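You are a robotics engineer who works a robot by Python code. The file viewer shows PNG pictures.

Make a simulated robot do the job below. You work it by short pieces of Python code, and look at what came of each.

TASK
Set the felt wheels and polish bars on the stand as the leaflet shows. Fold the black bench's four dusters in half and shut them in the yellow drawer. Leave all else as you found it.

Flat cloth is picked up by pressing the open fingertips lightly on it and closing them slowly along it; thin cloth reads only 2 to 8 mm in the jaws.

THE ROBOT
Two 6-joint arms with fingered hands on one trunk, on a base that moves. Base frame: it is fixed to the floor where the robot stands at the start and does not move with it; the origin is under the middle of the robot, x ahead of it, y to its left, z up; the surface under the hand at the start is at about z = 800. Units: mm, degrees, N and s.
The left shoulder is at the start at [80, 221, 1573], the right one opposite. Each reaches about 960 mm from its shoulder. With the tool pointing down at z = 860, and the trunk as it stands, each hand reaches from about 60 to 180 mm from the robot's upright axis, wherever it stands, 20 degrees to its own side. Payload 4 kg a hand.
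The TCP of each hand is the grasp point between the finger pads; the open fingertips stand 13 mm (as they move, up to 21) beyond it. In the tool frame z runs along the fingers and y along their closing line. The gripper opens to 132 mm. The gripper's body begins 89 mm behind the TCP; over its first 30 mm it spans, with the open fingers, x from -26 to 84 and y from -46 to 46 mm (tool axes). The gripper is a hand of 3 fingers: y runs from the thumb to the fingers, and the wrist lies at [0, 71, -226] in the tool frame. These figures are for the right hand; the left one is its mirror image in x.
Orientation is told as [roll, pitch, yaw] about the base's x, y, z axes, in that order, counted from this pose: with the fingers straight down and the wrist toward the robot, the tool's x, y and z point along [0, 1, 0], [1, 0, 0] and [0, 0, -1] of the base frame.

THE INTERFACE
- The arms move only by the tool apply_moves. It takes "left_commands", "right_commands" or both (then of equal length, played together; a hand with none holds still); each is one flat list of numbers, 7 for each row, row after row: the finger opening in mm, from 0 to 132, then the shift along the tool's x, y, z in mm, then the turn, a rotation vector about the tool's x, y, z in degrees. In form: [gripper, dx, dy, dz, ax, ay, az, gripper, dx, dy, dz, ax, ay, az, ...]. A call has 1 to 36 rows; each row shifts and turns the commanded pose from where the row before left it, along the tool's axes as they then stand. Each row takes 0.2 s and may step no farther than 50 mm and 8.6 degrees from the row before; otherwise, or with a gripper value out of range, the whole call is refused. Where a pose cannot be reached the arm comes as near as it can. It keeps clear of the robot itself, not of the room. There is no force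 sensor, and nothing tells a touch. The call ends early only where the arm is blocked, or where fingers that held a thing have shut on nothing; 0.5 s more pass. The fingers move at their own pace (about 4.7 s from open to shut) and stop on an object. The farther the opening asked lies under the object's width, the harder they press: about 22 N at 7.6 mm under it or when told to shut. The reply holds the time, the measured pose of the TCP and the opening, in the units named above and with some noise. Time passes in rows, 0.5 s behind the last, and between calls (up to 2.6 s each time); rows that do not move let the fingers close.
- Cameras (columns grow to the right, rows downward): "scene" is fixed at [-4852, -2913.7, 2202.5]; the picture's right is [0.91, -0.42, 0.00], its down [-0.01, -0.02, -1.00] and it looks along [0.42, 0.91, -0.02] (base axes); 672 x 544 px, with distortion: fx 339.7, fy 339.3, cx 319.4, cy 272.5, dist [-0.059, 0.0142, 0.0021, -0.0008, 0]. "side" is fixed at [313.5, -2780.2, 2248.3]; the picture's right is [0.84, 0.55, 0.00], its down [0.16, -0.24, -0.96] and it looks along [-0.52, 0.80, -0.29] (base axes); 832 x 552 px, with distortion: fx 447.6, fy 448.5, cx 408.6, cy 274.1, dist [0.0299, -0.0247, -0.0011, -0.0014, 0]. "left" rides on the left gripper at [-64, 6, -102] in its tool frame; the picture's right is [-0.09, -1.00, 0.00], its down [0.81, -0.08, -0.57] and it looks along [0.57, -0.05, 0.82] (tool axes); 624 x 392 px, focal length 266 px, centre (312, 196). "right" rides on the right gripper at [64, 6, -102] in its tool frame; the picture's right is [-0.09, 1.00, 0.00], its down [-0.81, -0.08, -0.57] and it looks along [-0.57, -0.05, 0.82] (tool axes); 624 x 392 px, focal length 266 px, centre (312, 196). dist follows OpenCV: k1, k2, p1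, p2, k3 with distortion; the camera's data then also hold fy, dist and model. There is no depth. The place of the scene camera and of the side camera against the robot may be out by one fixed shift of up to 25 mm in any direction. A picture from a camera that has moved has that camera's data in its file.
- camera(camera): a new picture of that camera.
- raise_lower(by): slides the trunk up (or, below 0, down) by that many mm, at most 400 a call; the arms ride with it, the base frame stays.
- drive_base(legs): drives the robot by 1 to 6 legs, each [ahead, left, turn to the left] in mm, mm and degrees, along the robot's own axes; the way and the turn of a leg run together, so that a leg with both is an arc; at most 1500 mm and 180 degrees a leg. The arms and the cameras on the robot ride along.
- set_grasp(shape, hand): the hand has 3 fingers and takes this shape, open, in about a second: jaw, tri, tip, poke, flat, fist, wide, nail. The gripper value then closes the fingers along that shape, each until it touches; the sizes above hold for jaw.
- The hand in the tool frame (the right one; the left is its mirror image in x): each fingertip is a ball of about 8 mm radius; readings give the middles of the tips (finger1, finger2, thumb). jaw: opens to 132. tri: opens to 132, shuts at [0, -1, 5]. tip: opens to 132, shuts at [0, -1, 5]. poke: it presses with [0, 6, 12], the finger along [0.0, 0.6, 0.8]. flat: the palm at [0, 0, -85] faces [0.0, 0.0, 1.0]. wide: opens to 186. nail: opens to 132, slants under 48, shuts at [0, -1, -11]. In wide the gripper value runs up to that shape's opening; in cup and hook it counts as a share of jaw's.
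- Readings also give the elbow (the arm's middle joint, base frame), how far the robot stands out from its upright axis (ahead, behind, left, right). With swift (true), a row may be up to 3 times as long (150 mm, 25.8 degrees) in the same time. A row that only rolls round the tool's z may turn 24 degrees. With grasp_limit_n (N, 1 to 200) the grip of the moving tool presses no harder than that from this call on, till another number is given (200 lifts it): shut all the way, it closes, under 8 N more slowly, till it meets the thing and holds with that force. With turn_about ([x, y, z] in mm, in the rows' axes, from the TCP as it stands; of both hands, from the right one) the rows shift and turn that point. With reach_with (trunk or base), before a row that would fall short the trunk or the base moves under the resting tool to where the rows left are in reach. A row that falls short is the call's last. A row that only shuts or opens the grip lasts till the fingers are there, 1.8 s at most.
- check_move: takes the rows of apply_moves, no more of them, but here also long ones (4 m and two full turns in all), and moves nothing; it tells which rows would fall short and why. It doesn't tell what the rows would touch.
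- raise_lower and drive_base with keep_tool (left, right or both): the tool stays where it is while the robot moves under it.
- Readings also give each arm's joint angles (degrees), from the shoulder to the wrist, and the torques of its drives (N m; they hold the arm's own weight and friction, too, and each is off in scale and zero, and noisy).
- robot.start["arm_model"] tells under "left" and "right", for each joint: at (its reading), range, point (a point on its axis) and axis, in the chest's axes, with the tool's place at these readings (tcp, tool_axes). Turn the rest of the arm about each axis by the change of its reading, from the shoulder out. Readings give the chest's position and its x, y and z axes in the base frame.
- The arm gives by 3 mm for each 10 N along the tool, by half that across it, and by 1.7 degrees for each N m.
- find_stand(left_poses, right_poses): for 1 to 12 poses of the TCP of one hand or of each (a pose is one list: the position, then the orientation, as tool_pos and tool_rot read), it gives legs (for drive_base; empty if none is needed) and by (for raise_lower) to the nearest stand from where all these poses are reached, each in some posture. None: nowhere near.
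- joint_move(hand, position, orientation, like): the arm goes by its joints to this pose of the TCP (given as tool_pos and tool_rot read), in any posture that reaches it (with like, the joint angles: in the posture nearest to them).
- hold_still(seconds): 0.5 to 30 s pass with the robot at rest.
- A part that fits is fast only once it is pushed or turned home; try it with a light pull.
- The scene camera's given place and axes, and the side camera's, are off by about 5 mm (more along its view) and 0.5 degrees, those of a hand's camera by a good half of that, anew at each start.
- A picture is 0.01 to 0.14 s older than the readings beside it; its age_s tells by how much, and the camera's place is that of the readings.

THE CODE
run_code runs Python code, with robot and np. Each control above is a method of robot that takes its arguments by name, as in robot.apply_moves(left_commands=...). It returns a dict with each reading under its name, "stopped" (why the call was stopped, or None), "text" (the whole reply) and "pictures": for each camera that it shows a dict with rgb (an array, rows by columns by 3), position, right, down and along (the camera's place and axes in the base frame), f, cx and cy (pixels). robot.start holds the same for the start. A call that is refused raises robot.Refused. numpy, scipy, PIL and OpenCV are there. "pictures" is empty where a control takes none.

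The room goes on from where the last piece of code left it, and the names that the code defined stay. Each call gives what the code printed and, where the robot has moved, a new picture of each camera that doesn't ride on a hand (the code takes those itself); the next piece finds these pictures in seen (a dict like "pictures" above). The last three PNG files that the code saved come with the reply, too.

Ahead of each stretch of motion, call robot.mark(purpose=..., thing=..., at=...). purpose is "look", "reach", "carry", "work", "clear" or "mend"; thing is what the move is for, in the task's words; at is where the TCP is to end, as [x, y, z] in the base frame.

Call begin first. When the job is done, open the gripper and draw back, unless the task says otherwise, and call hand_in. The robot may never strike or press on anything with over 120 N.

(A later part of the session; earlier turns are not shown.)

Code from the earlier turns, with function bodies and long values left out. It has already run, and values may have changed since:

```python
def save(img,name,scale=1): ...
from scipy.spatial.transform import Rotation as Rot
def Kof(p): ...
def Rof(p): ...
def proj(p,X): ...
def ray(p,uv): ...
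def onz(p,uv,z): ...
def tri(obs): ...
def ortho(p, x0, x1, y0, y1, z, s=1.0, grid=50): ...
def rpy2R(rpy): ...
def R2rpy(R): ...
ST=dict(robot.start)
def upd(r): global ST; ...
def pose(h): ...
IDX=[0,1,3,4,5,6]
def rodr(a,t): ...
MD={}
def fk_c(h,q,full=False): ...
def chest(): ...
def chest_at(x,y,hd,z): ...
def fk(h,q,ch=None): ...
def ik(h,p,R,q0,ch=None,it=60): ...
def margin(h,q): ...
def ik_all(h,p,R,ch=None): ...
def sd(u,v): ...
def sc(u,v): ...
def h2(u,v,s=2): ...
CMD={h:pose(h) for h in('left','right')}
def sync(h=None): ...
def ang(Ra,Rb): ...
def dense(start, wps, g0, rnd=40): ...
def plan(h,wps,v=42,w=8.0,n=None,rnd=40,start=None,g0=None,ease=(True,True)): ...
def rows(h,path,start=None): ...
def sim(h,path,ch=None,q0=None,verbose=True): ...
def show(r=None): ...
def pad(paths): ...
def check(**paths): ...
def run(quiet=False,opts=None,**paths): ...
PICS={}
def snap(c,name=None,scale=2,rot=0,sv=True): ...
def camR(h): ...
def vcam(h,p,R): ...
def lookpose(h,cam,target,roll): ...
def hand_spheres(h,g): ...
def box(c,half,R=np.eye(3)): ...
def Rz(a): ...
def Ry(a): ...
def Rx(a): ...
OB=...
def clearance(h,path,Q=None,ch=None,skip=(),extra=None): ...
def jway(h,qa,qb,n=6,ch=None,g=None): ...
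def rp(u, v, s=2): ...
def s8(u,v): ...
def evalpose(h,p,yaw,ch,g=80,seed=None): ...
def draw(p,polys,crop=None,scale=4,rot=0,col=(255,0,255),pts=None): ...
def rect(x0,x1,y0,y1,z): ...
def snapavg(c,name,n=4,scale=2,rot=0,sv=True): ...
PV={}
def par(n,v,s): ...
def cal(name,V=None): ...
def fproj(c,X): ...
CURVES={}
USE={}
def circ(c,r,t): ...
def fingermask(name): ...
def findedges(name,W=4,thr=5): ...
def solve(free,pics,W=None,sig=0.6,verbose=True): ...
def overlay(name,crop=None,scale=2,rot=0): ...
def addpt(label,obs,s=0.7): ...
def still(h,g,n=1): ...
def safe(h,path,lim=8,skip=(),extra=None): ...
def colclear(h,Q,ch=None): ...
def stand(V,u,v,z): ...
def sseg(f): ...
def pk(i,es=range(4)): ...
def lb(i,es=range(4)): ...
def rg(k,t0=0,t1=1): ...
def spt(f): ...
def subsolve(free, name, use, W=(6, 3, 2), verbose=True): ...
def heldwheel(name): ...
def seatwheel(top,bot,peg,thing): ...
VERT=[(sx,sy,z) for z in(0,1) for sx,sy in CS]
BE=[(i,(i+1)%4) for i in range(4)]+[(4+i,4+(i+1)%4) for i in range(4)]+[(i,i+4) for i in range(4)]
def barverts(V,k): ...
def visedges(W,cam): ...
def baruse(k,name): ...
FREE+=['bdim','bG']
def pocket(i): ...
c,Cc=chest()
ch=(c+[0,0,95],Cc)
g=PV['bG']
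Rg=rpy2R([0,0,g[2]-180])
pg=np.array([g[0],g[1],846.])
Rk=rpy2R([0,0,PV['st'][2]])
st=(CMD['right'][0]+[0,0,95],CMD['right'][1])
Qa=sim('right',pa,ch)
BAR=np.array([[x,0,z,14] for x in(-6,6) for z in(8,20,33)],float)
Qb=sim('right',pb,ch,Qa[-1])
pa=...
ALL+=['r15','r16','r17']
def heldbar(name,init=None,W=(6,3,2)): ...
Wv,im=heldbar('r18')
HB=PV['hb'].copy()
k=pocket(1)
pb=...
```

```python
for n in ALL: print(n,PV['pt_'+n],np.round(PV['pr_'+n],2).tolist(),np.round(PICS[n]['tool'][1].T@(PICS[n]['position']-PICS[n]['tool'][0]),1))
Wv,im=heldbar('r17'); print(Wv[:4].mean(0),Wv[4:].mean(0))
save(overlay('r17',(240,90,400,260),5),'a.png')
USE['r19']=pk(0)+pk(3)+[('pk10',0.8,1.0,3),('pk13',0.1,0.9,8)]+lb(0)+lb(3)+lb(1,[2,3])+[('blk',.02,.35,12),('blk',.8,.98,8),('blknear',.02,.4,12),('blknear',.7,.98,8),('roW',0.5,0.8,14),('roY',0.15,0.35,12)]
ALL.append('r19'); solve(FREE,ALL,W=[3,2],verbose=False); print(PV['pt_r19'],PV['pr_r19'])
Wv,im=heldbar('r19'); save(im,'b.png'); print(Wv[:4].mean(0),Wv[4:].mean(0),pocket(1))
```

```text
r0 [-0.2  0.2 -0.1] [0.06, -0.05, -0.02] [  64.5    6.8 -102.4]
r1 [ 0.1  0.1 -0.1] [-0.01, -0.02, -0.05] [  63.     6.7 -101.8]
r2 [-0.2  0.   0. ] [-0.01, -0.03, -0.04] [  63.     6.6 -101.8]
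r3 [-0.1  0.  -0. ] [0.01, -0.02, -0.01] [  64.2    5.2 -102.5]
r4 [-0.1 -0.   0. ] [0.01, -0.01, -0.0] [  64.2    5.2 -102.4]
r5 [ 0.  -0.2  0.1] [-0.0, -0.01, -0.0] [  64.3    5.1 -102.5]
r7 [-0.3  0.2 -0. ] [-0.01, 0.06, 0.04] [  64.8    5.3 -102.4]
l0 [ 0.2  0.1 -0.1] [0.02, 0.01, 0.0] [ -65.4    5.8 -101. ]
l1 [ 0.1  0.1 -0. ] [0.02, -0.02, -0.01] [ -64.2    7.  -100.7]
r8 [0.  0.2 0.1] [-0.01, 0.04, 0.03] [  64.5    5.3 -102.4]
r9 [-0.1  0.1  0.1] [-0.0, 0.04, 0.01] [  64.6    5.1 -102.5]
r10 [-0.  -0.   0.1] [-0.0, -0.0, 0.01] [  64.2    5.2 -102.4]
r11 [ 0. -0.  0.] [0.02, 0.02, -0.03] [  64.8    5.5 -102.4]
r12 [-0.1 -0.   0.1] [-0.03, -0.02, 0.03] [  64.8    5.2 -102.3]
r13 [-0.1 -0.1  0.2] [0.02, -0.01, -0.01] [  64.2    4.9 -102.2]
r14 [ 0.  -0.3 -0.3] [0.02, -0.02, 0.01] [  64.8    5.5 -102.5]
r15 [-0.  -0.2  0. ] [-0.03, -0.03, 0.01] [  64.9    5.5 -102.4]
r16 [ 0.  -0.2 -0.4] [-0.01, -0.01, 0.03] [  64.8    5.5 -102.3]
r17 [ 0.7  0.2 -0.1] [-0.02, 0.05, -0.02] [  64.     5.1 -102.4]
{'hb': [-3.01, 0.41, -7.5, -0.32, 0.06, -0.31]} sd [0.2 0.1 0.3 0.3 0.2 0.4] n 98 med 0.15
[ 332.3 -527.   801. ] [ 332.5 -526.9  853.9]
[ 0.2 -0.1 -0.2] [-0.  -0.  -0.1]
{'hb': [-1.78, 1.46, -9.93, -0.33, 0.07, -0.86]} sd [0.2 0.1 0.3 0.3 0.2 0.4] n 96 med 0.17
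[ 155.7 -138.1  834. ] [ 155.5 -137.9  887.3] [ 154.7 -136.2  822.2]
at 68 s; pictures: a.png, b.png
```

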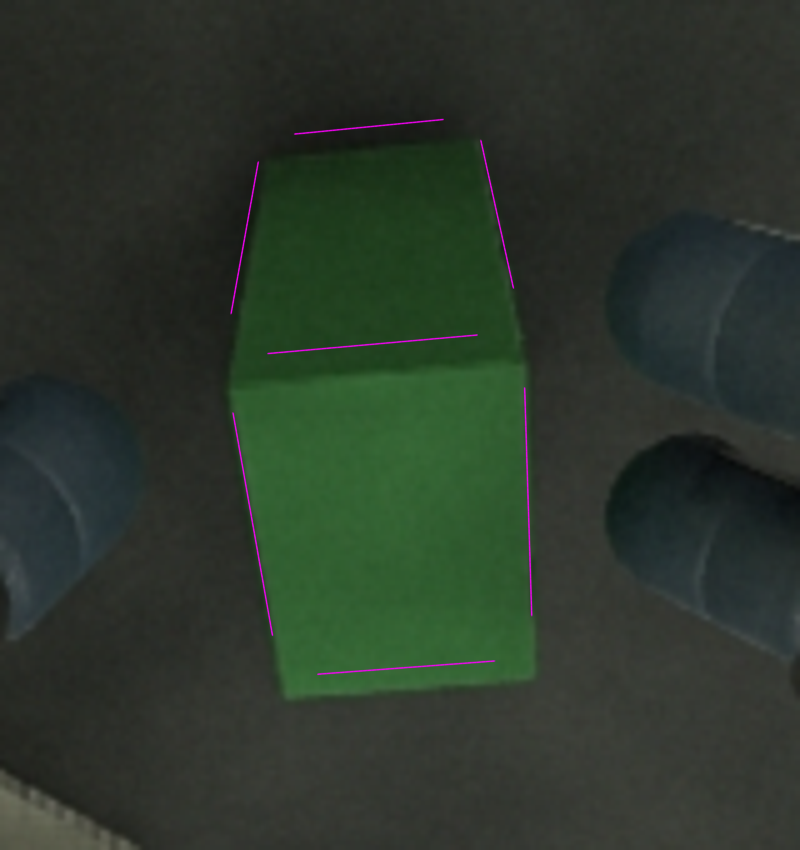

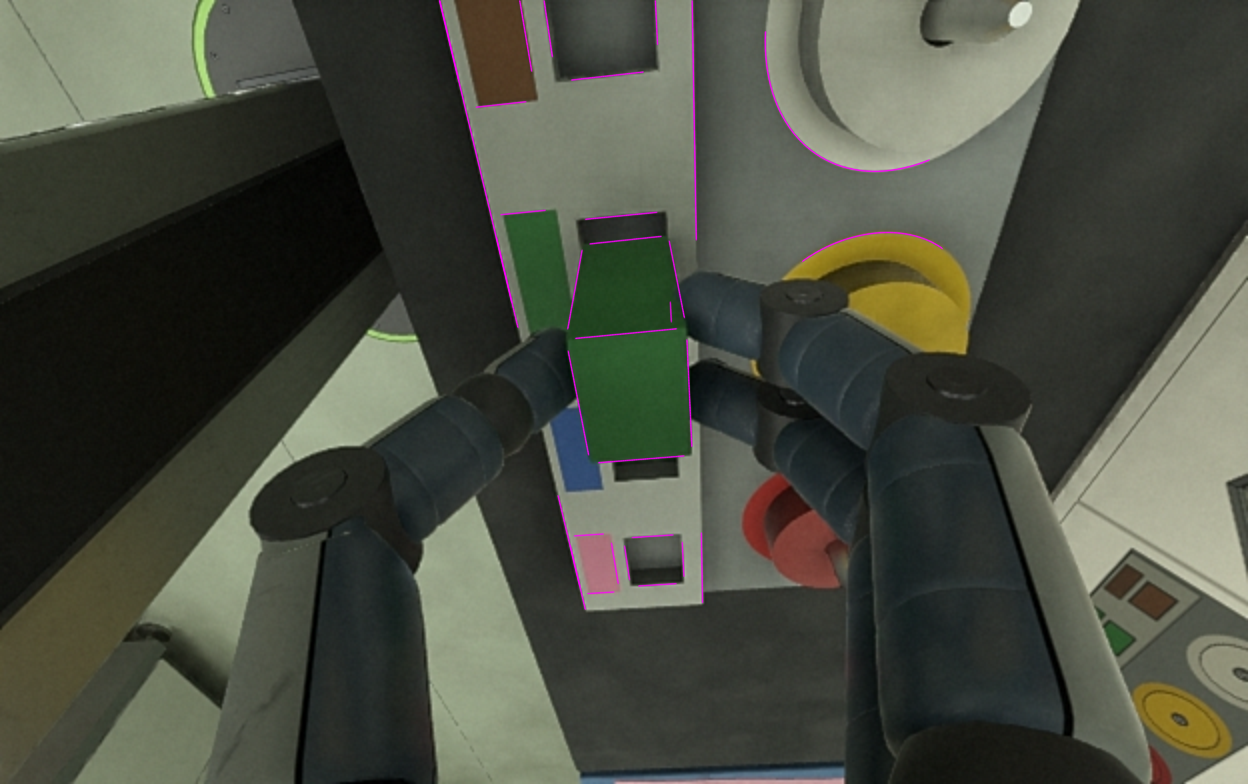

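```python
PV['bG'][:2]=[332.4,-527.0]; findedges('r17',4)
solve(FREE,ALL,W=[4,2],verbose=False); print({k:np.round(PV[k],2).tolist() for k in ['ct_right','cr_right','zt','st','sz','pock','bdim','bG','pt_r17','pt_r2','pt_r13']})
def baralign(h,name,i,init=None):
    Wv,im=heldbar(name,init); k=pocket(i)
    bot=Wv[:4].mean(0); ax=Wv[4:].mean(0)-bot; ax/=np.linalg.norm(ax)
    u=(Wv[0]+Wv[1]-Wv[2]-Wv[3]); yaw=np.degrees(np.arctan2(u[1],u[0])); dy=(PV['st'][2]-yaw+90)%180-90
    B=Rz(PV['st'][2]); print('bottom-pocket (u,v,z)',np.round(B.T@(bot-k),2).tolist(),'tilt',np.round(np.degrees(B.T@ax)[:2],1),'dyaw %.1f'%dy)
    D=Rz(dy)@Rot.from_rotvec(np.cross(ax,[0,0,1.])).as_matrix()
    pm,Rm=PICS[name]['tool']
    def tcp_for(zb): return np.array([k[0],k[1],zb])+D@(pm-bot)
    return tcp_for,D@Rm,im
f,Rn,im=baralign('right','r19',1)
run(right=plan('right',[(f(828),Rn,None,1),(f(824.3),Rn)],v=4))
r20=snapavg('right','r20',sv=False); USE['r20']=USE['r19'][:]; USE['r20']=[u for u in USE['r20'] if u[0] not in('pk10','pk13')]; ALL.append('r20'); solve(FREE,ALL,W=[3,2],verbose=False)
f,Rn,im=baralign('right','r20',1); save(im,'a.png'); save(draw(cal('r20'),[],(250,90,390,190),8),'b.png')
```

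```text
{'ct_right': [1.04, -1.41, 1.56], 'cr_right': [0.07, -0.17, 0.01], 'zt': [800.84], 'st': [232.18, -176.68, -3.32], 'sz': [10.83, 20.28], 'pock': [-79.67, 71.85, 13.16, 18.18], 'bdim': [11.88, 16.82, 52.73], 'bG': [332.65, -527.68, 36.49], 'pt_r17': [0.43, 0.18, -0.22], 'pt_r2': [-0.39, 0.02, -0.13], 'pt_r13': [0.07, -0.05, 0.09]}
{'hb': [-1.66, 1.46, -8.91, -0.34, 0.25, -0.89]} sd [0.2 0.1 0.3 0.3 0.2 0.4] n 96 med 0.16
bottom-pocket (u,v,z) [1.17, -1.61, 12.41] tilt [-0.2 -0. ] dyaw -0.7
left [271.6, 171.3, 1069.3] [0.0, -15.1, -94.9] open 132.0 cmd err [-0.1  0.1  0.5] 0.0 q [  25.3   -5.8  119.1  -21.6  -99.4 -126.3]
right [152.0, -134.3, 868.5] [-0.2, 0.2, -4.0] open 22.8 cmd err [-1.  -0.   0.2] 0.3 q [ -48.4    2.3   74.4   31.3 -102.1   52.1]
t 68.9 base [-107.8, -199.4, -0.1] chest [-106.5, -198.8, 1582.9] stopped None
{'hb': [-0.53, 1.59, -10.66, -1.67, 2.87, -0.98]} sd [0.3 0.1 0.4 0.4 0.2 0.5] n 89 med 0.32
bottom-pocket (u,v,z) [0.34, 3.5, 5.18] tilt [-1.5 -2.7] dyaw -0.3
at 69 s; pictures: scene, side, a.png, b.png
```

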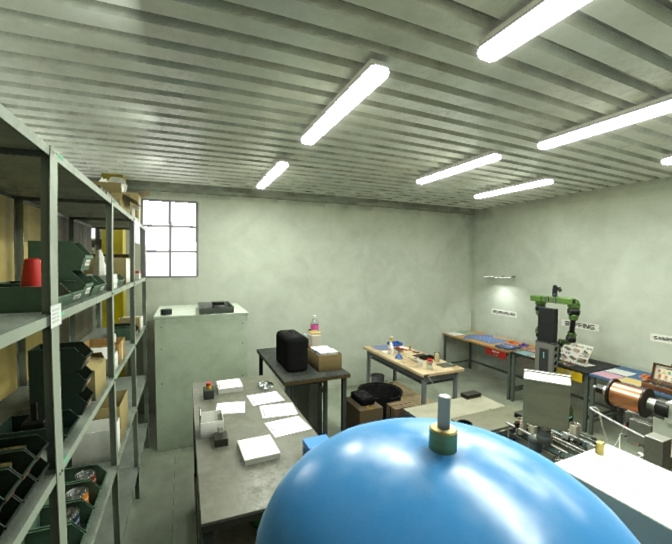

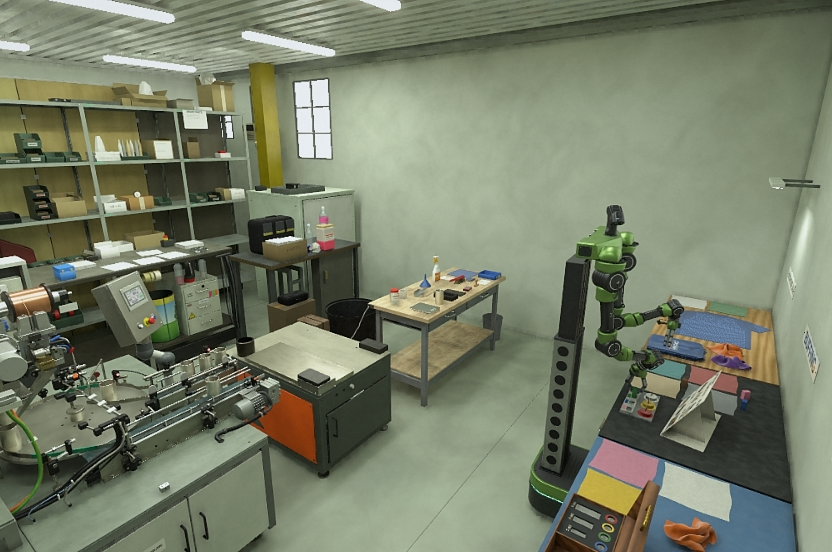

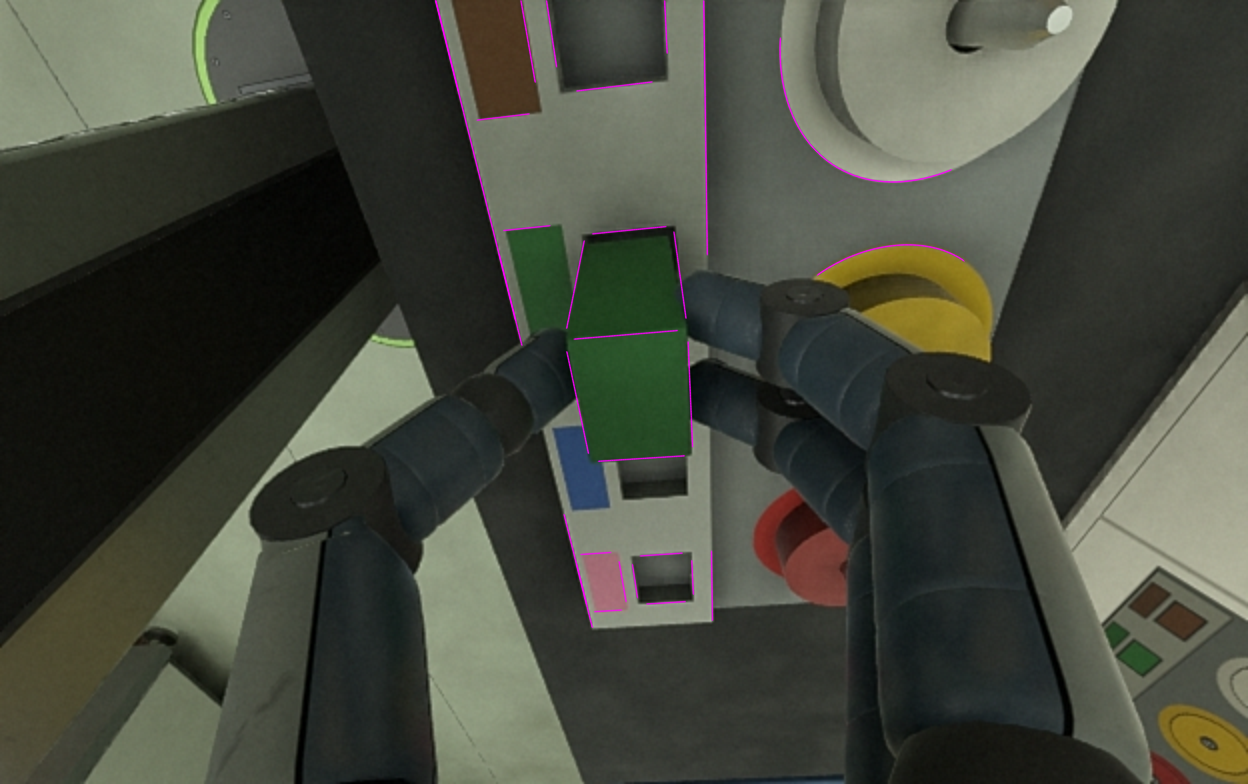

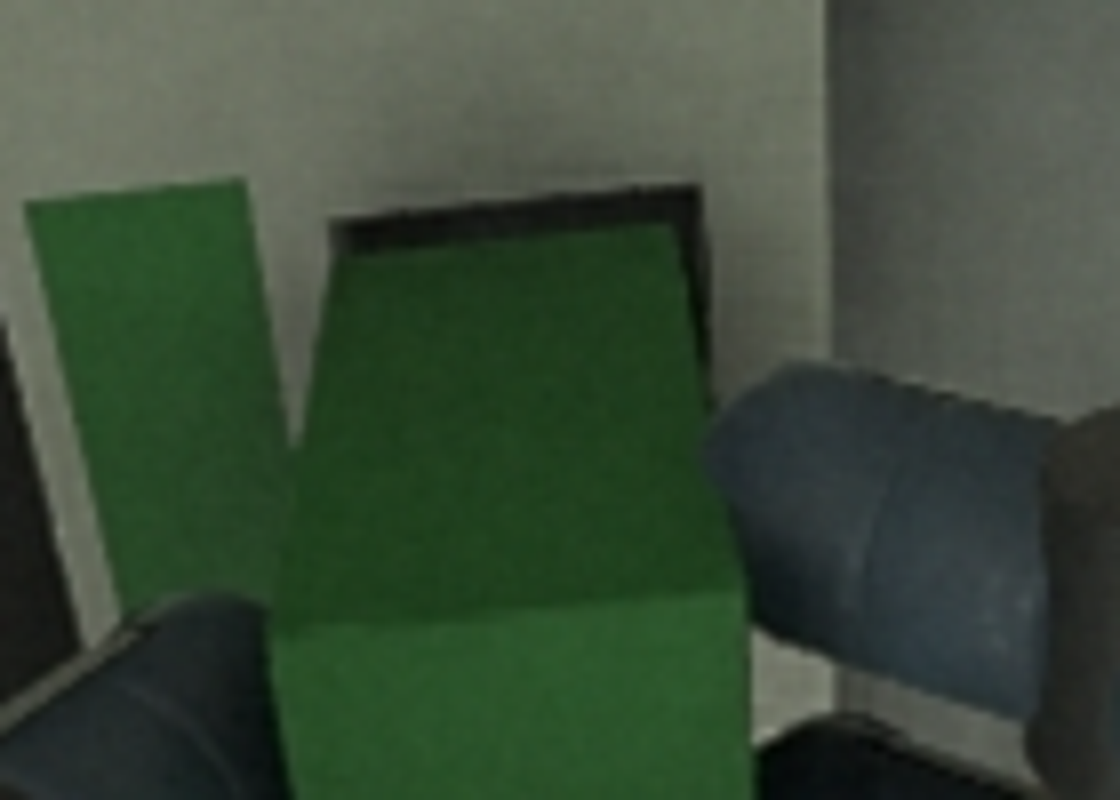

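```python
def baralign(h,name,i,init=None,W=(6,3,2)):
    Wv,im=heldbar(name,init,W); k=pocket(i)
    bot=Wv[:4].mean(0); ax=Wv[4:].mean(0)-bot; ax/=np.linalg.norm(ax)
    u=(Wv[0]+Wv[1]-Wv[2]-Wv[3]); yaw=np.degrees(np.arctan2(u[1],u[0])); dy=(PV['st'][2]-yaw+90)%180-90
    B=Rz(PV['st'][2]); off=B.T@(bot-k); print('bottom-pocket (u,v,z)',np.round(off,2).tolist(),'tilt',np.round(np.degrees(B.T@ax)[:2],1),'dyaw %.1f'%dy)
    D=Rz(dy)@Rot.from_rotvec(np.cross(ax,[0,0,1.])).as_matrix()
    pm,Rm=PICS[name]['tool']; pc,Rc=CMD[h]
    def tcp_for(dz): return np.array([k[0],k[1],k[2]+dz])+D@(pm-bot)+(pc-pm)
    return tcp_for,D@Rc,im,off
f,Rn,im,off=baralign('right','r20',1,init=[-1.66,1.46,-8.91,-0.34,0.25,-0.89],W=(1.5,1.5))
if np.abs(off[:2]).max()<1.6:
    run(right=plan('right',[(f(off[2]-1),Rn,None,0.3),(f(-4),Rn)],v=2.2))
    r21=snapavg('right','r21',sv=False); save(draw(cal('r21'),[],(250,90,390,240),6),'b.png')
    print(ST['right_joint torques'])
```

```text
{'hb': [-1.6, 1.52, -9.01, -0.35, 0.31, -0.96]} sd [0.2 0.1 0.3 0.3 0.2 0.4] n 91 med 0.15
bottom-pocket (u,v,z) [-0.97, 0.08, 3.46] tilt [-0.1 -0.1] dyaw -0.3
left [271.6, 171.3, 1069.3] [0.0, -15.1, -94.9] open 132.0 cmd err [-0.1  0.1  0.5] 0.0 q [  25.3   -5.8  119.1  -21.6  -99.4 -126.3]
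right [153.4, -134.3, 861.2] [-0.2, 0.7, -4.3] open 23.1 cmd err [-0.7  0.   0.4] 0.3 q [ -48.     3.1   72.2   31.5 -101.1   51.2]
t 70.3 base [-107.8, -199.4, -0.1] chest [-106.5, -198.8, 1582.9] stopped None
[0.48, 9.47, 0.29, 5.95, 0.42, -0.24, -0.02]
at 70 s; pictures: scene, side, b.png
```

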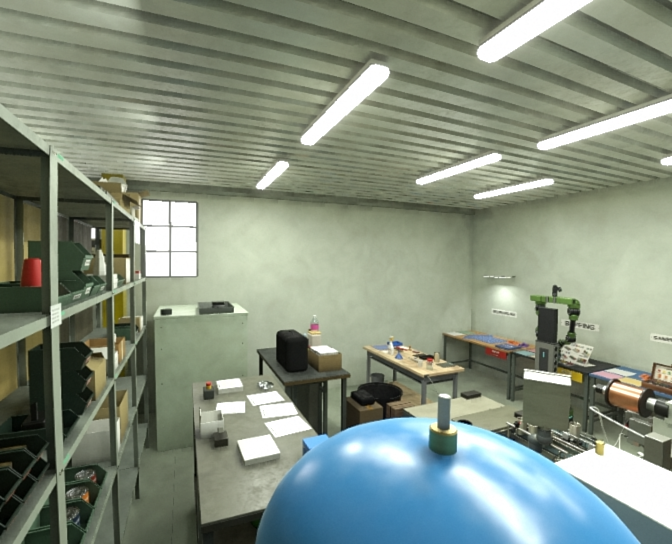

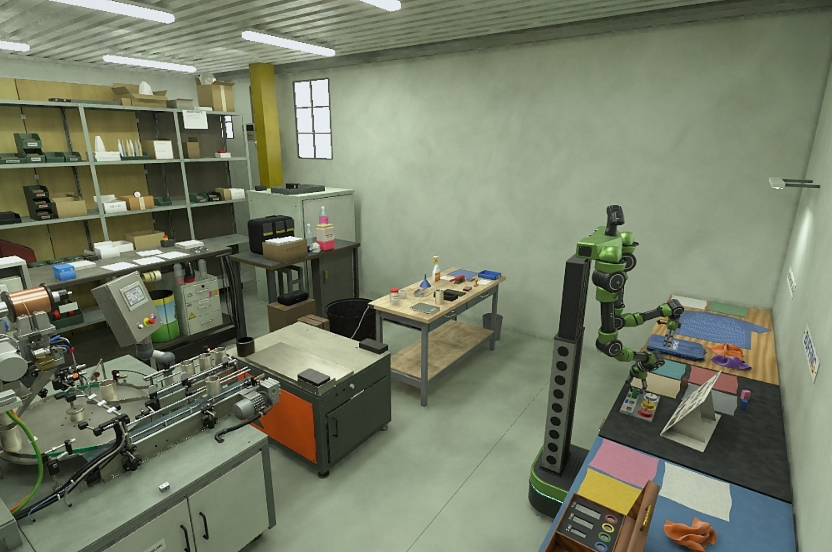

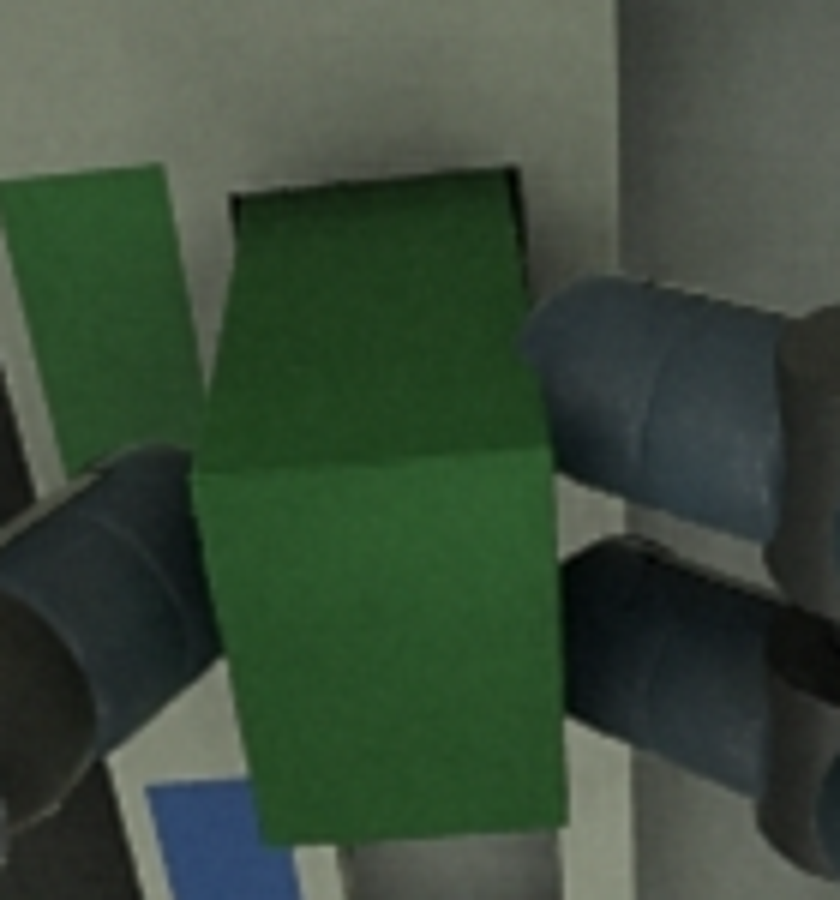

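```python
run(right=plan('right',[(f(-10.0),Rn)],v=3),quiet=True)
robot.mark(purpose='clear',thing='green polish bar',at=[154,-135,900])
run(right=still('right',38)); r22=snapavg('right','r22')
OB['gS']=box(pocket(1)+[0,0,16.5],(12,17,26.5),Rz(-3.3))
print(ST['stands out'])
for k,b in dict(Br=(391,184.7,-6.6),P=(699,223,-58),Bl=(682.6,93.4,-8)).items(): par('b'+k,b,[10,10,10])
cal('l2')
for n in('l1','l2'):
    USE[n]=baruse('Br',n)+baruse('P',n)+baruse('Bl',n)
USE['l0']+=baruse('Br','l0'); ALL.append('l2'); FREE+=['bBr','bP','bBl']
solve(FREE,ALL,W=[3,2],verbose=False); print({k:np.round(PV[k],2).tolist() for k in ['ct_left','cr_left','zt','st','sz','bdim','bBr','bP','bBl']})
save(overlay('l1',(250,80,420,360),4,2),'a.png')
```

```text
left [271.6, 171.3, 1069.3] [0.0, -15.1, -94.9] open 132.0 cmd err [-0.1  0.1  0.5] 0.0 q [  25.3   -5.8  119.1  -21.6  -99.4 -126.3]
right [152.7, -134.7, 855.2] [-0.2, 0.6, -4.4] open 36.8 cmd err [-1.4 -0.4  0.4] 0.2 q [ -48.     3.3   70.8   31.4 -100.1   50.7]
t 72.4 base [-107.8, -199.4, -0.1] chest [-106.6, -198.8, 1582.9] stopped None
[440.0, 290.0, 460.0, 320.0]
{'ct_left': [4.44, 2.95, 3.21], 'cr_left': [0.5, -0.24, -0.11], 'zt': [801.0], 'st': [232.23, -176.64, -3.34], 'sz': [10.49, 19.98], 'bdim': [11.93, 17.0, 52.46], 'bBr': [390.28, 184.49, -7.48], 'bP': [693.24, 221.43, -57.1], 'bBl': [679.13, 93.82, -10.91]}
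at 72 s; pictures: scene, side, r22.png, a.png
```

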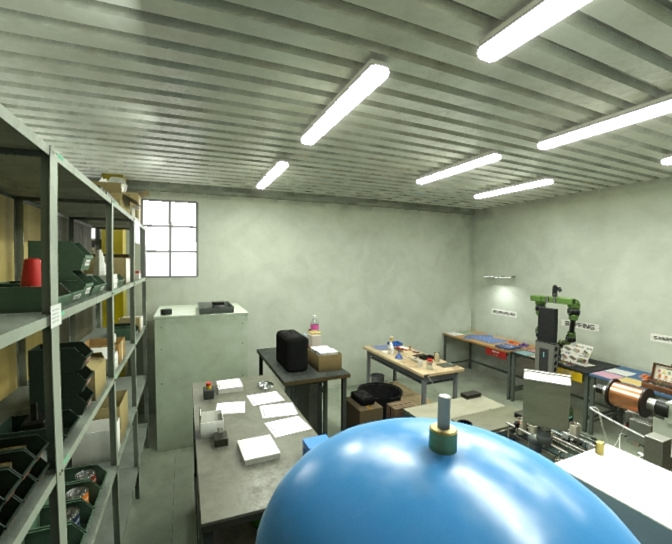

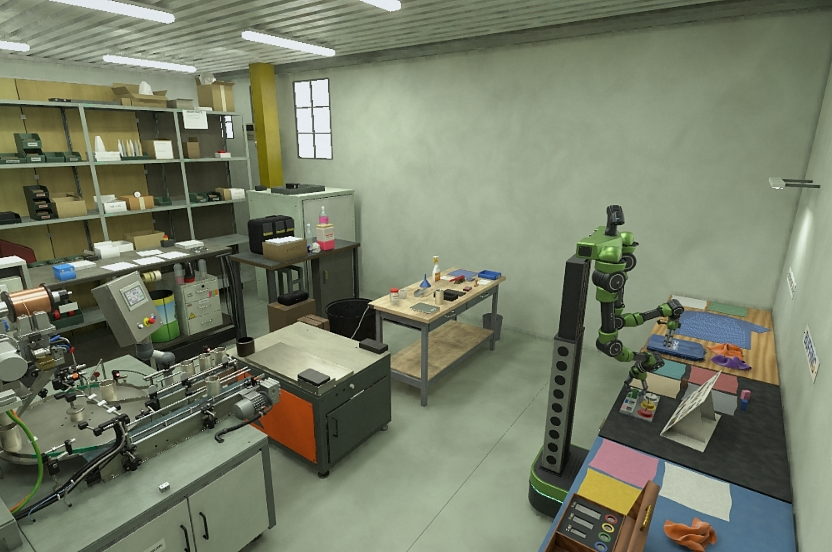

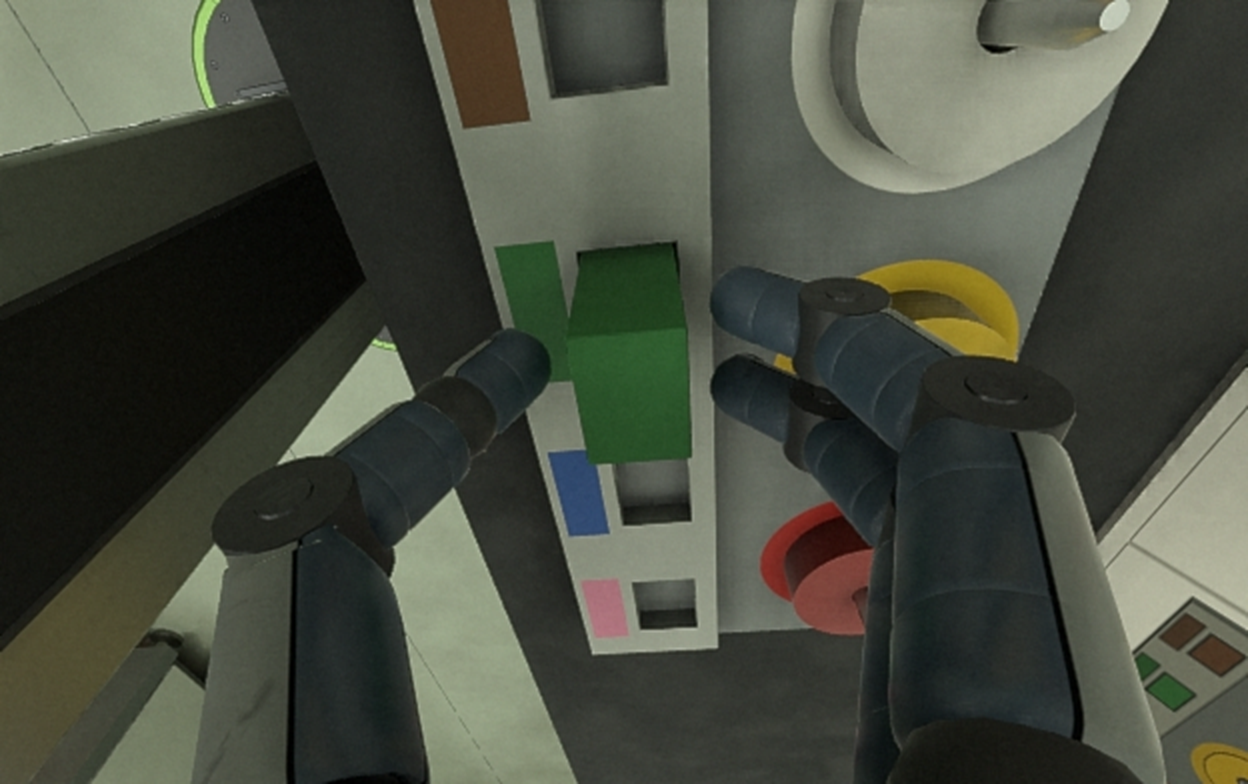

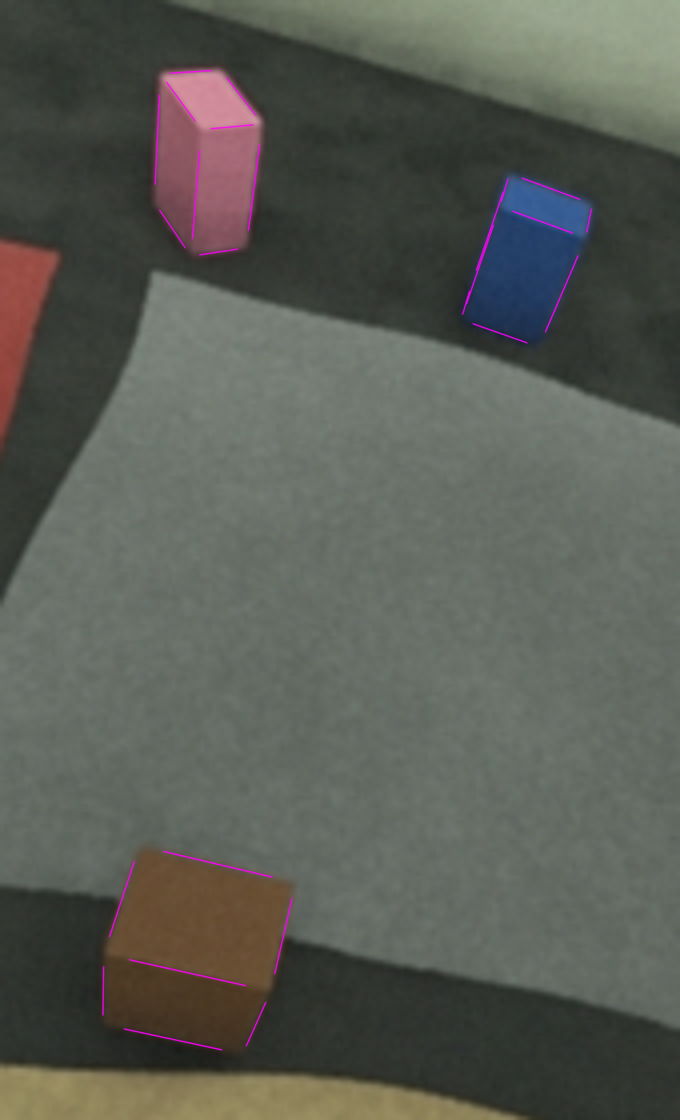

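```python
def tilt(R,a): return R@Ry(a)
def seedik(h,p,R,ch):
    c,Cc=ch; sh=c+Cc@MD[h]['pt'][1]; wr=np.array(p)+R@np.array([0,71,-226.]); w=Cc.T@(wr-sh)
    az=np.degrees(np.arctan2(w[1],w[0])); sg=1 if h=='left' else -1
    yv=Cc.T@R[:,1]; rel=(np.degrees(np.arctan2(yv[1],yv[0]))-az+180)%360-180
    q,e=ik(h,p,R,[np.clip(sg*az,-100,100),0,0,90,30*np.sign(rel)*sg,-70,np.clip(sg*rel,-160,160)],ch)
    return q,e
for k,n in(('Br','brown'),('P','pink'),('Bl','blue')):
    b=PV['b'+k]; OB[n]=box((b[0],b[1],827),(12,17,26.5),Rz(b[2]))
for bx,by,z in[(0,60,1420),(0,100,1400),(0,60,1370),(-20,100,1370)]:
    ch=chest_at(bx,by,0,z); print('--',bx,by,z)
    for t in(0,-15,15):
        o=[]
        for n,p,yaw in[('Br',(390,184,846),-187.5),('P',(693,221,846),-57),('Bl',(679,94,846),-191),('k0',(159,-65,880),-183.3),('k2',(151,-208,858),-183.3),('k3',(147,-280,858),-183.3),('k3',(147,-280,930),-183.3)]:
            q,e=seedik('left',p,tilt(rpy2R([0,0,yaw]),t),ch)
            o.append(n+':'+('-' if e>1 else 'm%d el%d J7 %d c%d'%(margin('left',q),q[3],q[6],colclear('left',[q])[0])))
        print(t,' | '.join(o))
```

```text
-- 0 60 1420
0 Br:m6 el118 J7 -165 c149 | P:- | Bl:m1 el60 J7 -170 c244 | k0:m15 el111 J7 -104 c132 | k2:m17 el82 J7 -98 c129 | k3:m16 el62 J7 -93 c127 | k3:m16 el74 J7 -101 c127
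-15 Br:m14 el114 J7 -157 c163 | P:- | Bl:m9 el54 J7 -162 c242 | k0:m5 el101 J7 -113 c131 | k2:m14 el65 J7 -103 c127 | k3:m16 el35 J7 -95 c125 | k3:m12 el53 J7 -104 c126
15 Br:- | P:m19 el23 J7 -33 c287 | Bl:- | k0:m19 el119 J7 -94 c141 | k2:m17 el93 J7 -89 c131 | k3:m17 el77 J7 -86 c129 | k3:m17 el88 J7 -94 c129
-- 0 100 1400
0 Br:m13 el119 J7 -158 c159 | P:- | Bl:m5 el59 J7 -166 c244 | k0:m13 el108 J7 -106 c132 | k2:m17 el75 J7 -98 c129 | k3:m16 el52 J7 -92 c127 | k3:m16 el64 J7 -99 c127
-15 Br:m18 el115 J7 -153 c167 | P:- | Bl:m12 el52 J7 -159 c243 | k0:m4 el96 J7 -114 c130 | k2:m15 el56 J7 -102 c127 | k3:- | k3:m16 el37 J7 -101 c125
15 Br:m4 el120 J7 -167 c142 | P:m16 el23 J7 -31 c285 | Bl:- | k0:m19 el116 J7 -96 c133 | k2:m17 el88 J7 -90 c130 | k3:m17 el70 J7 -86 c129 | k3:m17 el80 J7 -94 c129
-- 0 60 1370
0 Br:m4 el126 J7 -167 c149 | P:- | Bl:m0 el69 J7 -171 c243 | k0:m8 el118 J7 -110 c132 | k2:m14 el89 J7 -103 c129 | k3:m16 el71 J7 -98 c127 | k3:m10 el80 J7 -106 c127
-15 Br:m10 el122 J7 -161 c163 | P:- | Bl:m4 el64 J7 -167 c240 | k0:- | k2:m7 el74 J7 -109 c127 | k3:m15 el49 J7 -102 c126 | k3:m6 el61 J7 -110 c126
15 Br:- | P:m8 el43 J7 -42 c276 | Bl:- | k0:m19 el126 J7 -99 c137 | k2:m17 el100 J7 -95 c131 | k3:m17 el85 J7 -92 c129 | k3:m17 el93 J7 -99 c129
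-- -20 100 1370
0 Br:m10 el121 J7 -161 c158 | P:- | Bl:m4 el58 J7 -167 c252 | k0:m11 el111 J7 -111 c142 | k2:m18 el79 J7 -102 c133 | k3:m18 el58 J7 -97 c132 | k3:m15 el68 J7 -104 c132
-15 Br:m13 el117 J7 -158 c166 | P:- | Bl:m10 el52 J7 -161 c251 | k0:m2 el100 J7 -120 c135 | k2:m12 el61 J7 -107 c132 | k3:m18 el20 J7 -94 c132 | k3:m13 el44 J7 -106 c131
15 Br:m4 el122 J7 -167 c145 | P:m10 el12 J7 -30 c297 | Bl:- | k0:m22 el120 J7 -102 c140 | k2:m20 el92 J7 -95 c135 | k3:m19 el75 J7 -91 c132 | k3:m19 el84 J7 -98 c132
at 72 s; pictures: none, as the robot has not moved
```

```python
for bx,by,hd,z in[(-60,190,-35,1420),(-40,190,-35,1420),(-40,210,-35,1400),(-40,180,-35,1390)]:
    ch=chest_at(bx,by,hd,z); print('--',bx,by,hd,z,'shoulders',ch[0]+ch[1]@[78,221,0],ch[0]+ch[1]@[78,-221,0])
    for t in(0,15,22):
        o=[]
        for n,p,yaw in[('Br',(390,184,846),-187.5),('P',(693,221,846),-57),('P',(693,221,900),-57),('Bl',(679,94,846),-191),('k0',(159,-65,880),-183.3),('k2',(151,-208,858),-183.3),('k3',(147,-280,858),-183.3),('k3',(147,-280,930),-183.3)]:
            q,e=seedik('left',p,tilt(rpy2R([0,0,yaw]),t),ch)
            o.append(n+':'+('-' if e>1 else 'm%d el%d J7 %d'%(margin('left',q),q[3],q[6])))
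        print(t,' | '.join(o))
```

```text
-- -60 190 -35 1420 shoulders [ 130.7  326.3 1420. ] [-122.9  -35.8 1420. ]
0 Br:m23 el121 J7 -148 | P:m8 el28 J7 -42 | P:- | Bl:m8 el70 J7 -163 | k0:m10 el104 J7 -98 | k2:m20 el70 J7 -91 | k3:m28 el44 J7 -84 | k3:m18 el59 J7 -93
15 Br:m10 el122 J7 -161 | P:m6 el48 J7 -35 | P:- | Bl:m1 el71 J7 -170 | k0:m22 el112 J7 -87 | k2:m28 el83 J7 -83 | k3:m33 el64 J7 -79 | k3:m24 el76 J7 -87
22 Br:m1 el121 J7 -170 | P:m7 el52 J7 -31 | P:m0 el63 J7 -38 | Bl:- | k0:m28 el114 J7 -81 | k2:m34 el87 J7 -78 | k3:m37 el70 J7 -75 | k3:m29 el81 J7 -83
-- -40 190 -35 1420 shoulders [ 150.7  326.3 1420. ] [-102.9  -35.8 1420. ]
0 Br:m23 el123 J7 -145 | P:m3 el42 J7 -44 | P:- | Bl:m9 el74 J7 -162 | k0:m8 el103 J7 -96 | k2:m18 el69 J7 -89 | k3:m27 el43 J7 -83 | k3:m17 el58 J7 -91
15 Br:m12 el124 J7 -159 | P:m3 el55 J7 -37 | P:- | Bl:m3 el76 J7 -168 | k0:m20 el112 J7 -85 | k2:m27 el82 J7 -81 | k3:m32 el64 J7 -78 | k3:m23 el75 J7 -85
22 Br:m2 el123 J7 -169 | P:m5 el59 J7 -32 | P:- | Bl:- | k0:m26 el114 J7 -79 | k2:m32 el86 J7 -76 | k3:m36 el70 J7 -73 | k3:m27 el81 J7 -81
-- -40 210 -35 1400 shoulders [ 150.7  346.3 1400. ] [-102.9  -15.8 1400. ]
0 Br:m22 el124 J7 -143 | P:- | P:- | Bl:m11 el75 J7 -160 | k0:m7 el102 J7 -98 | k2:m18 el67 J7 -90 | k3:m27 el38 J7 -82 | k3:m17 el54 J7 -91
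15 Br:m19 el126 J7 -152 | P:m0 el57 J7 -37 | P:- | Bl:m6 el77 J7 -165 | k0:m18 el111 J7 -87 | k2:m26 el81 J7 -83 | k3:m31 el61 J7 -78 | k3:m23 el72 J7 -86
22 Br:m11 el125 J7 -160 | P:m2 el60 J7 -32 | P:- | Bl:m3 el77 J7 -168 | k0:m24 el114 J7 -82 | k2:m31 el85 J7 -78 | k3:m35 el68 J7 -75 | k3:m27 el78 J7 -82
-- -40 180 -35 1390 shoulders [ 150.7  316.3 1390. ] [-102.9  -45.8 1390. ]
0 Br:m18 el128 J7 -149 | P:- | P:- | Bl:m7 el80 J7 -164 | k0:m4 el109 J7 -99 | k2:m14 el77 J7 -93 | k3:m21 el54 J7 -88 | k3:m12 el66 J7 -95
15 Br:m9 el129 J7 -162 | P:- | P:- | Bl:m2 el81 J7 -169 | k0:m16 el117 J7 -88 | k2:m23 el89 J7 -85 | k3:m27 el72 J7 -82 | k3:m19 el82 J7 -89
22 Br:m0 el128 J7 -171 | P:m1 el66 J7 -37 | P:- | Bl:m0 el81 J7 -171 | k0:m22 el120 J7 -82 | k2:m28 el93 J7 -80 | k3:m32 el77 J7 -77 | k3:m23 el87 J7 -85
at 72 s; pictures: none, as the robot has not moved
```

```python
best=[]
for sx in(130,155,180):
  for sy in(290,320):
    for z in(1420,1450,1480):
        hd=-35; b=np.array([sx,sy,0])-Rz(hd)@[78,221,0]; ch=chest_at(b[0],b[1],hd,z); tot=[];ts=[]
        for p,yaw,k in[((390,184),-187.5,(159,-65)),((693,221),-57,(147,-280)),((679,94),-191,(151,-208))]:
            bb=(-99,0)
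            for t in((-10,0,10) if yaw!=-57 else (0,10,20,28)):
                m=99
                for pp,yy in[((*p,846),yaw),((*p,875),yaw),((*k,856),-183.3),((*k,925),-183.3)]:
                    q,e=seedik('left',pp,tilt(rpy2R([0,0,yy]),t),ch); m=min(m,-e if e>1 else min(margin('left',q),q[3]-22))
                    if m<0: break
                bb=max(bb,(round(m,1),t))
            tot.append(bb)
        best.append((min(t[0] for t in tot),sx,sy,z,b[:2].round(),tot))
best.sort(key=lambda r:-r[0])
for b in best[:8]: print(b)
```

```text
(np.float64(13.7), 130, 320, 1480, array([-61., 184.]), [(np.float64(14.0), 10), (np.float64(13.7), 28), (np.float64(14.6), -10)])
(np.float64(11.0), 155, 320, 1480, array([-36., 184.]), [(np.float64(17.4), 10), (np.float64(11.0), 28), (np.float64(13.6), -10)])
(np.float64(10.4), 130, 290, 1480, array([-61., 154.]), [(np.float64(11.9), 0), (np.float64(14.8), 28), (np.float64(10.4), -10)])
(np.float64(9.5), 130, 320, 1450, array([-61., 184.]), [(np.float64(13.6), 10), (np.float64(9.5), 28), (np.float64(11.0), -10)])
(np.float64(9.3), 155, 290, 1480, array([-36., 154.]), [(np.float64(9.3), 0), (np.float64(12.0), 28), (np.float64(10.6), -10)])
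(np.float64(9.3), 180, 290, 1480, array([-11., 154.]), [(np.float64(11.1), 10), (np.float64(9.6), 28), (np.float64(9.3), -10)])
(np.float64(8.3), 180, 320, 1480, array([-11., 184.]), [(np.float64(14.9), 10), (np.float64(8.3), 28), (np.float64(12.4), -10)])
(np.float64(8.1), 130, 290, 1450, array([-61., 154.]), [(np.float64(8.1), 0), (np.float64(10.4), 28), (np.float64(8.1), -10)])
at 72 s; pictures: none, as the robot has not moved
```

```python
chN=chest_at(-50,184,-35,1480); c,Cc=chest()
def topre(p,R,chN):
    c,Cc=chest(); M=Cc@chN[1].T; return c+M@(np.array(p,float)-chN[0]),M@R
Lf=((390.3,184.5,915),rpy2R([0,0,-187.5])); Rf=((-50,-480,880),rpy2R([0,-45,0]))
print(proj(vcam('right',*Rf),[(70,-315,690),(80,-105,760),(58,-525,760),(58,-525,630)]))
q,e=ik('right',*Rf,[60,10,0,80,-30,-70,-60],chN); print(q,e)
Lp=topre(*Lf,chN);Rp_=topre(*Rf,chN); print(Lp[0],R2rpy(Lp[1]),Rp_[0],R2rpy(Rp_[1]))
p0=CMD['right'][0]
pr=plan('right',[((p0[0],p0[1],905),[0,-3,-4],None,22),((175,-330,940),[0,-25,0],None,100),((215,-560,965),[5,-35,15],None,100),Rp_+(60,)],v=46)
pL=plan('left',[Lp+(48,)],n=len(pr)); 
Qr=sim('right',pr);Ql=sim('left',pL); print(colclear('right',Qr).min(),clearance('right',pr,Qr),clearance('left',pL,Ql))
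print(robot.check_move(left_commands=rows('left',pL),right_commands=rows('right',pr))['text'])
def leg_to(x,y,hd):
    b=ST['robot x, y, heading']; th=np.radians(hd-b[2]); d=Rz(-b[2])[:2,:2]@(np.array([x,y])-b[:2])
    if abs(th)>1e-3: d=np.linalg.solve(np.array([[np.sin(th),-(1-np.cos(th))],[1-np.cos(th),np.sin(th)]])/th,d)
    return [float(d[0]),float(d[1]),float(hd-b[2])]
def legpath(leg,n=12):
    b=ST['robot x, y, heading']; o=[]
    for t in np.linspace(0,1,n+1):
        th=np.radians(leg[2])*t; d=np.array(leg[:2])*t
        if abs(th)>1e-4: d=np.array([[np.sin(th),-(1-np.cos(th))],[1-np.cos(th),np.sin(th)]])/th@d
        o.append((*(np.array(b[:2])+Rz(b[2])[:2,:2]@d),b[2]+leg[2]*t))
    return o
def driveclear(leg,qs,gs,extra=None,skip=()):
    z=ST['chest position'][2]; out={}
    for b in legpath(leg):
        ch=chest_at(*b,z)
        for h in qs:
            p,R,_=fk(h,qs[h],ch)
            for k,v in clearance(h,[(p,R,gs[h])],[qs[h]],ch,extra=extra,skip=skip).items(): out[h+k]=min(out.get(h+k,99),v[0])
    return out
lg=leg_to(-50,184,-35); print(lg,np.array(legpath(lg,6)),driveclear(lg,dict(left=Ql[-1],right=Qr[-1]),dict(left=48,right=60)))
```

```text
[[  229.2  -139.3]
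 [  162.4 -1999.4]
 [  307.9   137.5]
 [  241.    116.7]]
[ 61.2   9.3   0.   82.4   4.9 -92.4 -96. ] 0.007930446230361857
[ 253.2   53.3 1017.2] [   0.    -0.1 -152.6] [ 272.9 -743.6  982.8] [  0.  -44.9  34.9]
right rows 16 err 0.0 margin 8.5 jump 19.4 q [ 61.2   9.3  82.4   4.9 -92.4 -96. ]
left rows 16 err 0.0 margin 16.8 jump 2.4 q [  -0.3  -25.1  124.1  -19.6  -63.9 -149.1]
44.98850893193044 {'gS': (9, 0, 7), 'block': (41, 0, 14), 'wYs': (41, 0, 7), 'wWs': (45, 0, 0), 'pegY': (47, 0, 7), 'stand': (51, 0, 14), 'pegW': (57, 0, 0)} {}
right hand would fall short: row 9, 10, 11, 12, 13, 14, 15, 16 (row 9: the arm would meet the robot's body; short by 10.0 mm and 1.0 degrees; another posture of the arm reaches the last pose; with reach_with the robot looks for a place from which the rows are in reach)
left fingertips at the last pose, as now bent (base frame): [[181.0, 29.0, 1013.0], [192.0, 8.0, 1013.0], [319.0, 87.0, 1014.0]]
right fingertips at the last pose, as now bent (base frame): [[285.0, -721.0, 998.0], [299.0, -740.0, 998.0], [260.0, -753.0, 960.0]]
[-61.445521491060084, 388.968642351797, -34.9] [[-107.8 -199.4   -0.1]
 [-114.6 -134.2   -5.9]
 [-114.8  -68.5  -11.7]
 [-108.3   -3.3  -17.6]
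 [ -95.3   61.   -23.4]
 [ -75.8  123.7  -29.2]
 [ -50.   184.   -35. ]] {}
at 72 s; pictures: scene, side
```

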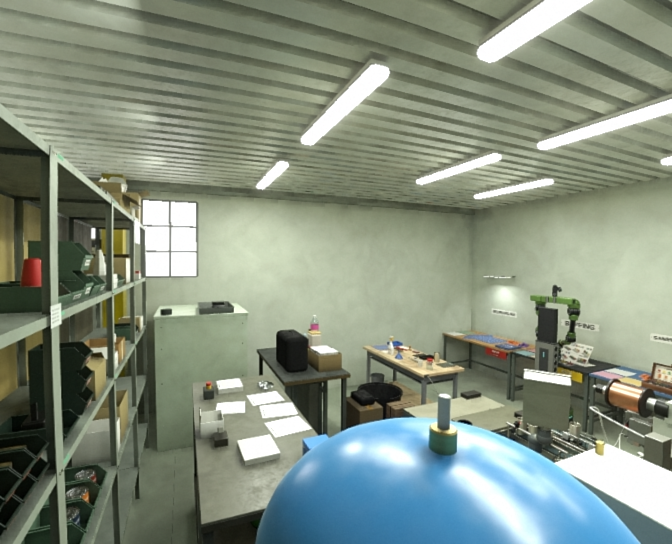

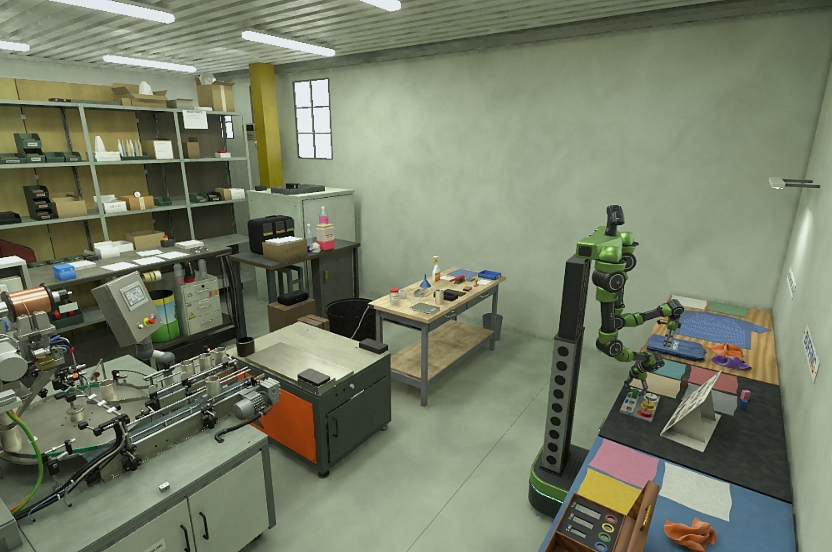

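```python
Rf=((-110,-320,850),rpy2R([0,-50,8]))
print(proj(vcam('right',*Rf),[(50,-260,690),(50,-370,690),(80,-105,760),(58,-525,760),(58,-525,630)]))
q,e=ik('right',*Rf,[60,10,0,80,-30,-70,-60],chN); print(q,e,colclear('right',[q]))
Rp_=topre(*Rf,chN); print(Rp_[0],R2rpy(Rp_[1]))
pr=plan('right',[((p0[0],p0[1],905),[0,-3,-4],None,22),((270,-300,935),[0,-28,10],None,110),((290,-520,945),[0,-40,30],None,90),Rp_+(60,)],v=46)
pL=plan('left',[Lp+(48,)],n=len(pr)); 
Qr=sim('right',pr);Ql=sim('left',pL); print(colclear('right',Qr),clearance('right',pr,Qr),clearance('left',pL,Ql))
print(robot.check_move(left_commands=rows('left',pL),right_commands=rows('right',pr))['text'])
print(driveclear(lg,dict(left=Ql[-1],right=Qr[-1]),dict(left=48,right=60)))
```

```text
[[ 294.6   41.8]
 [ 297.7  140.5]
 [ 385.  -204.8]
 [ 340.2  253.5]
 [ 278.   220.7]]
[  77.8   -8.6    0.    95.7    8.5  -92.3 -120.8] 0.003320722593404308 [155.1]
[ 132.  -646.8  952.9] [  0.  -49.9  42.9]
right rows 16 err 0.0 margin 7.4 jump 16.0 q [  77.8   -8.6   95.7    8.5  -92.3 -120.8]
left rows 16 err 0.0 margin 16.8 jump 2.4 q [  -0.3  -25.1  124.1  -19.6  -63.9 -149.1]
[171.1 169.7 168.9 166.  161.2 152.7 139.2 121.1 103.3  93.   91.4  97.1 107.4 124.  145.  155.1] {'gS': (9, 0, 7), 'block': (40, 0, 14), 'wYs': (41, 0, 7), 'wWs': (45, 0, 0), 'pegY': (47, 0, 7), 'pegR': (48, 4, 14), 'stand': (50, 0, 14), 'pegW': (56, 0, 0)} {}
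every row is in reach
left fingertips at the last pose, as now bent (base frame): [[181.0, 29.0, 1013.0], [192.0, 8.0, 1013.0], [319.0, 87.0, 1014.0]]
right fingertips at the last pose, as now bent (base frame): [[140.0, -624.0, 970.0], [156.0, -641.0, 970.0], [121.0, -657.0, 929.0]]
{}
at 72 s; pictures: scene, side
```

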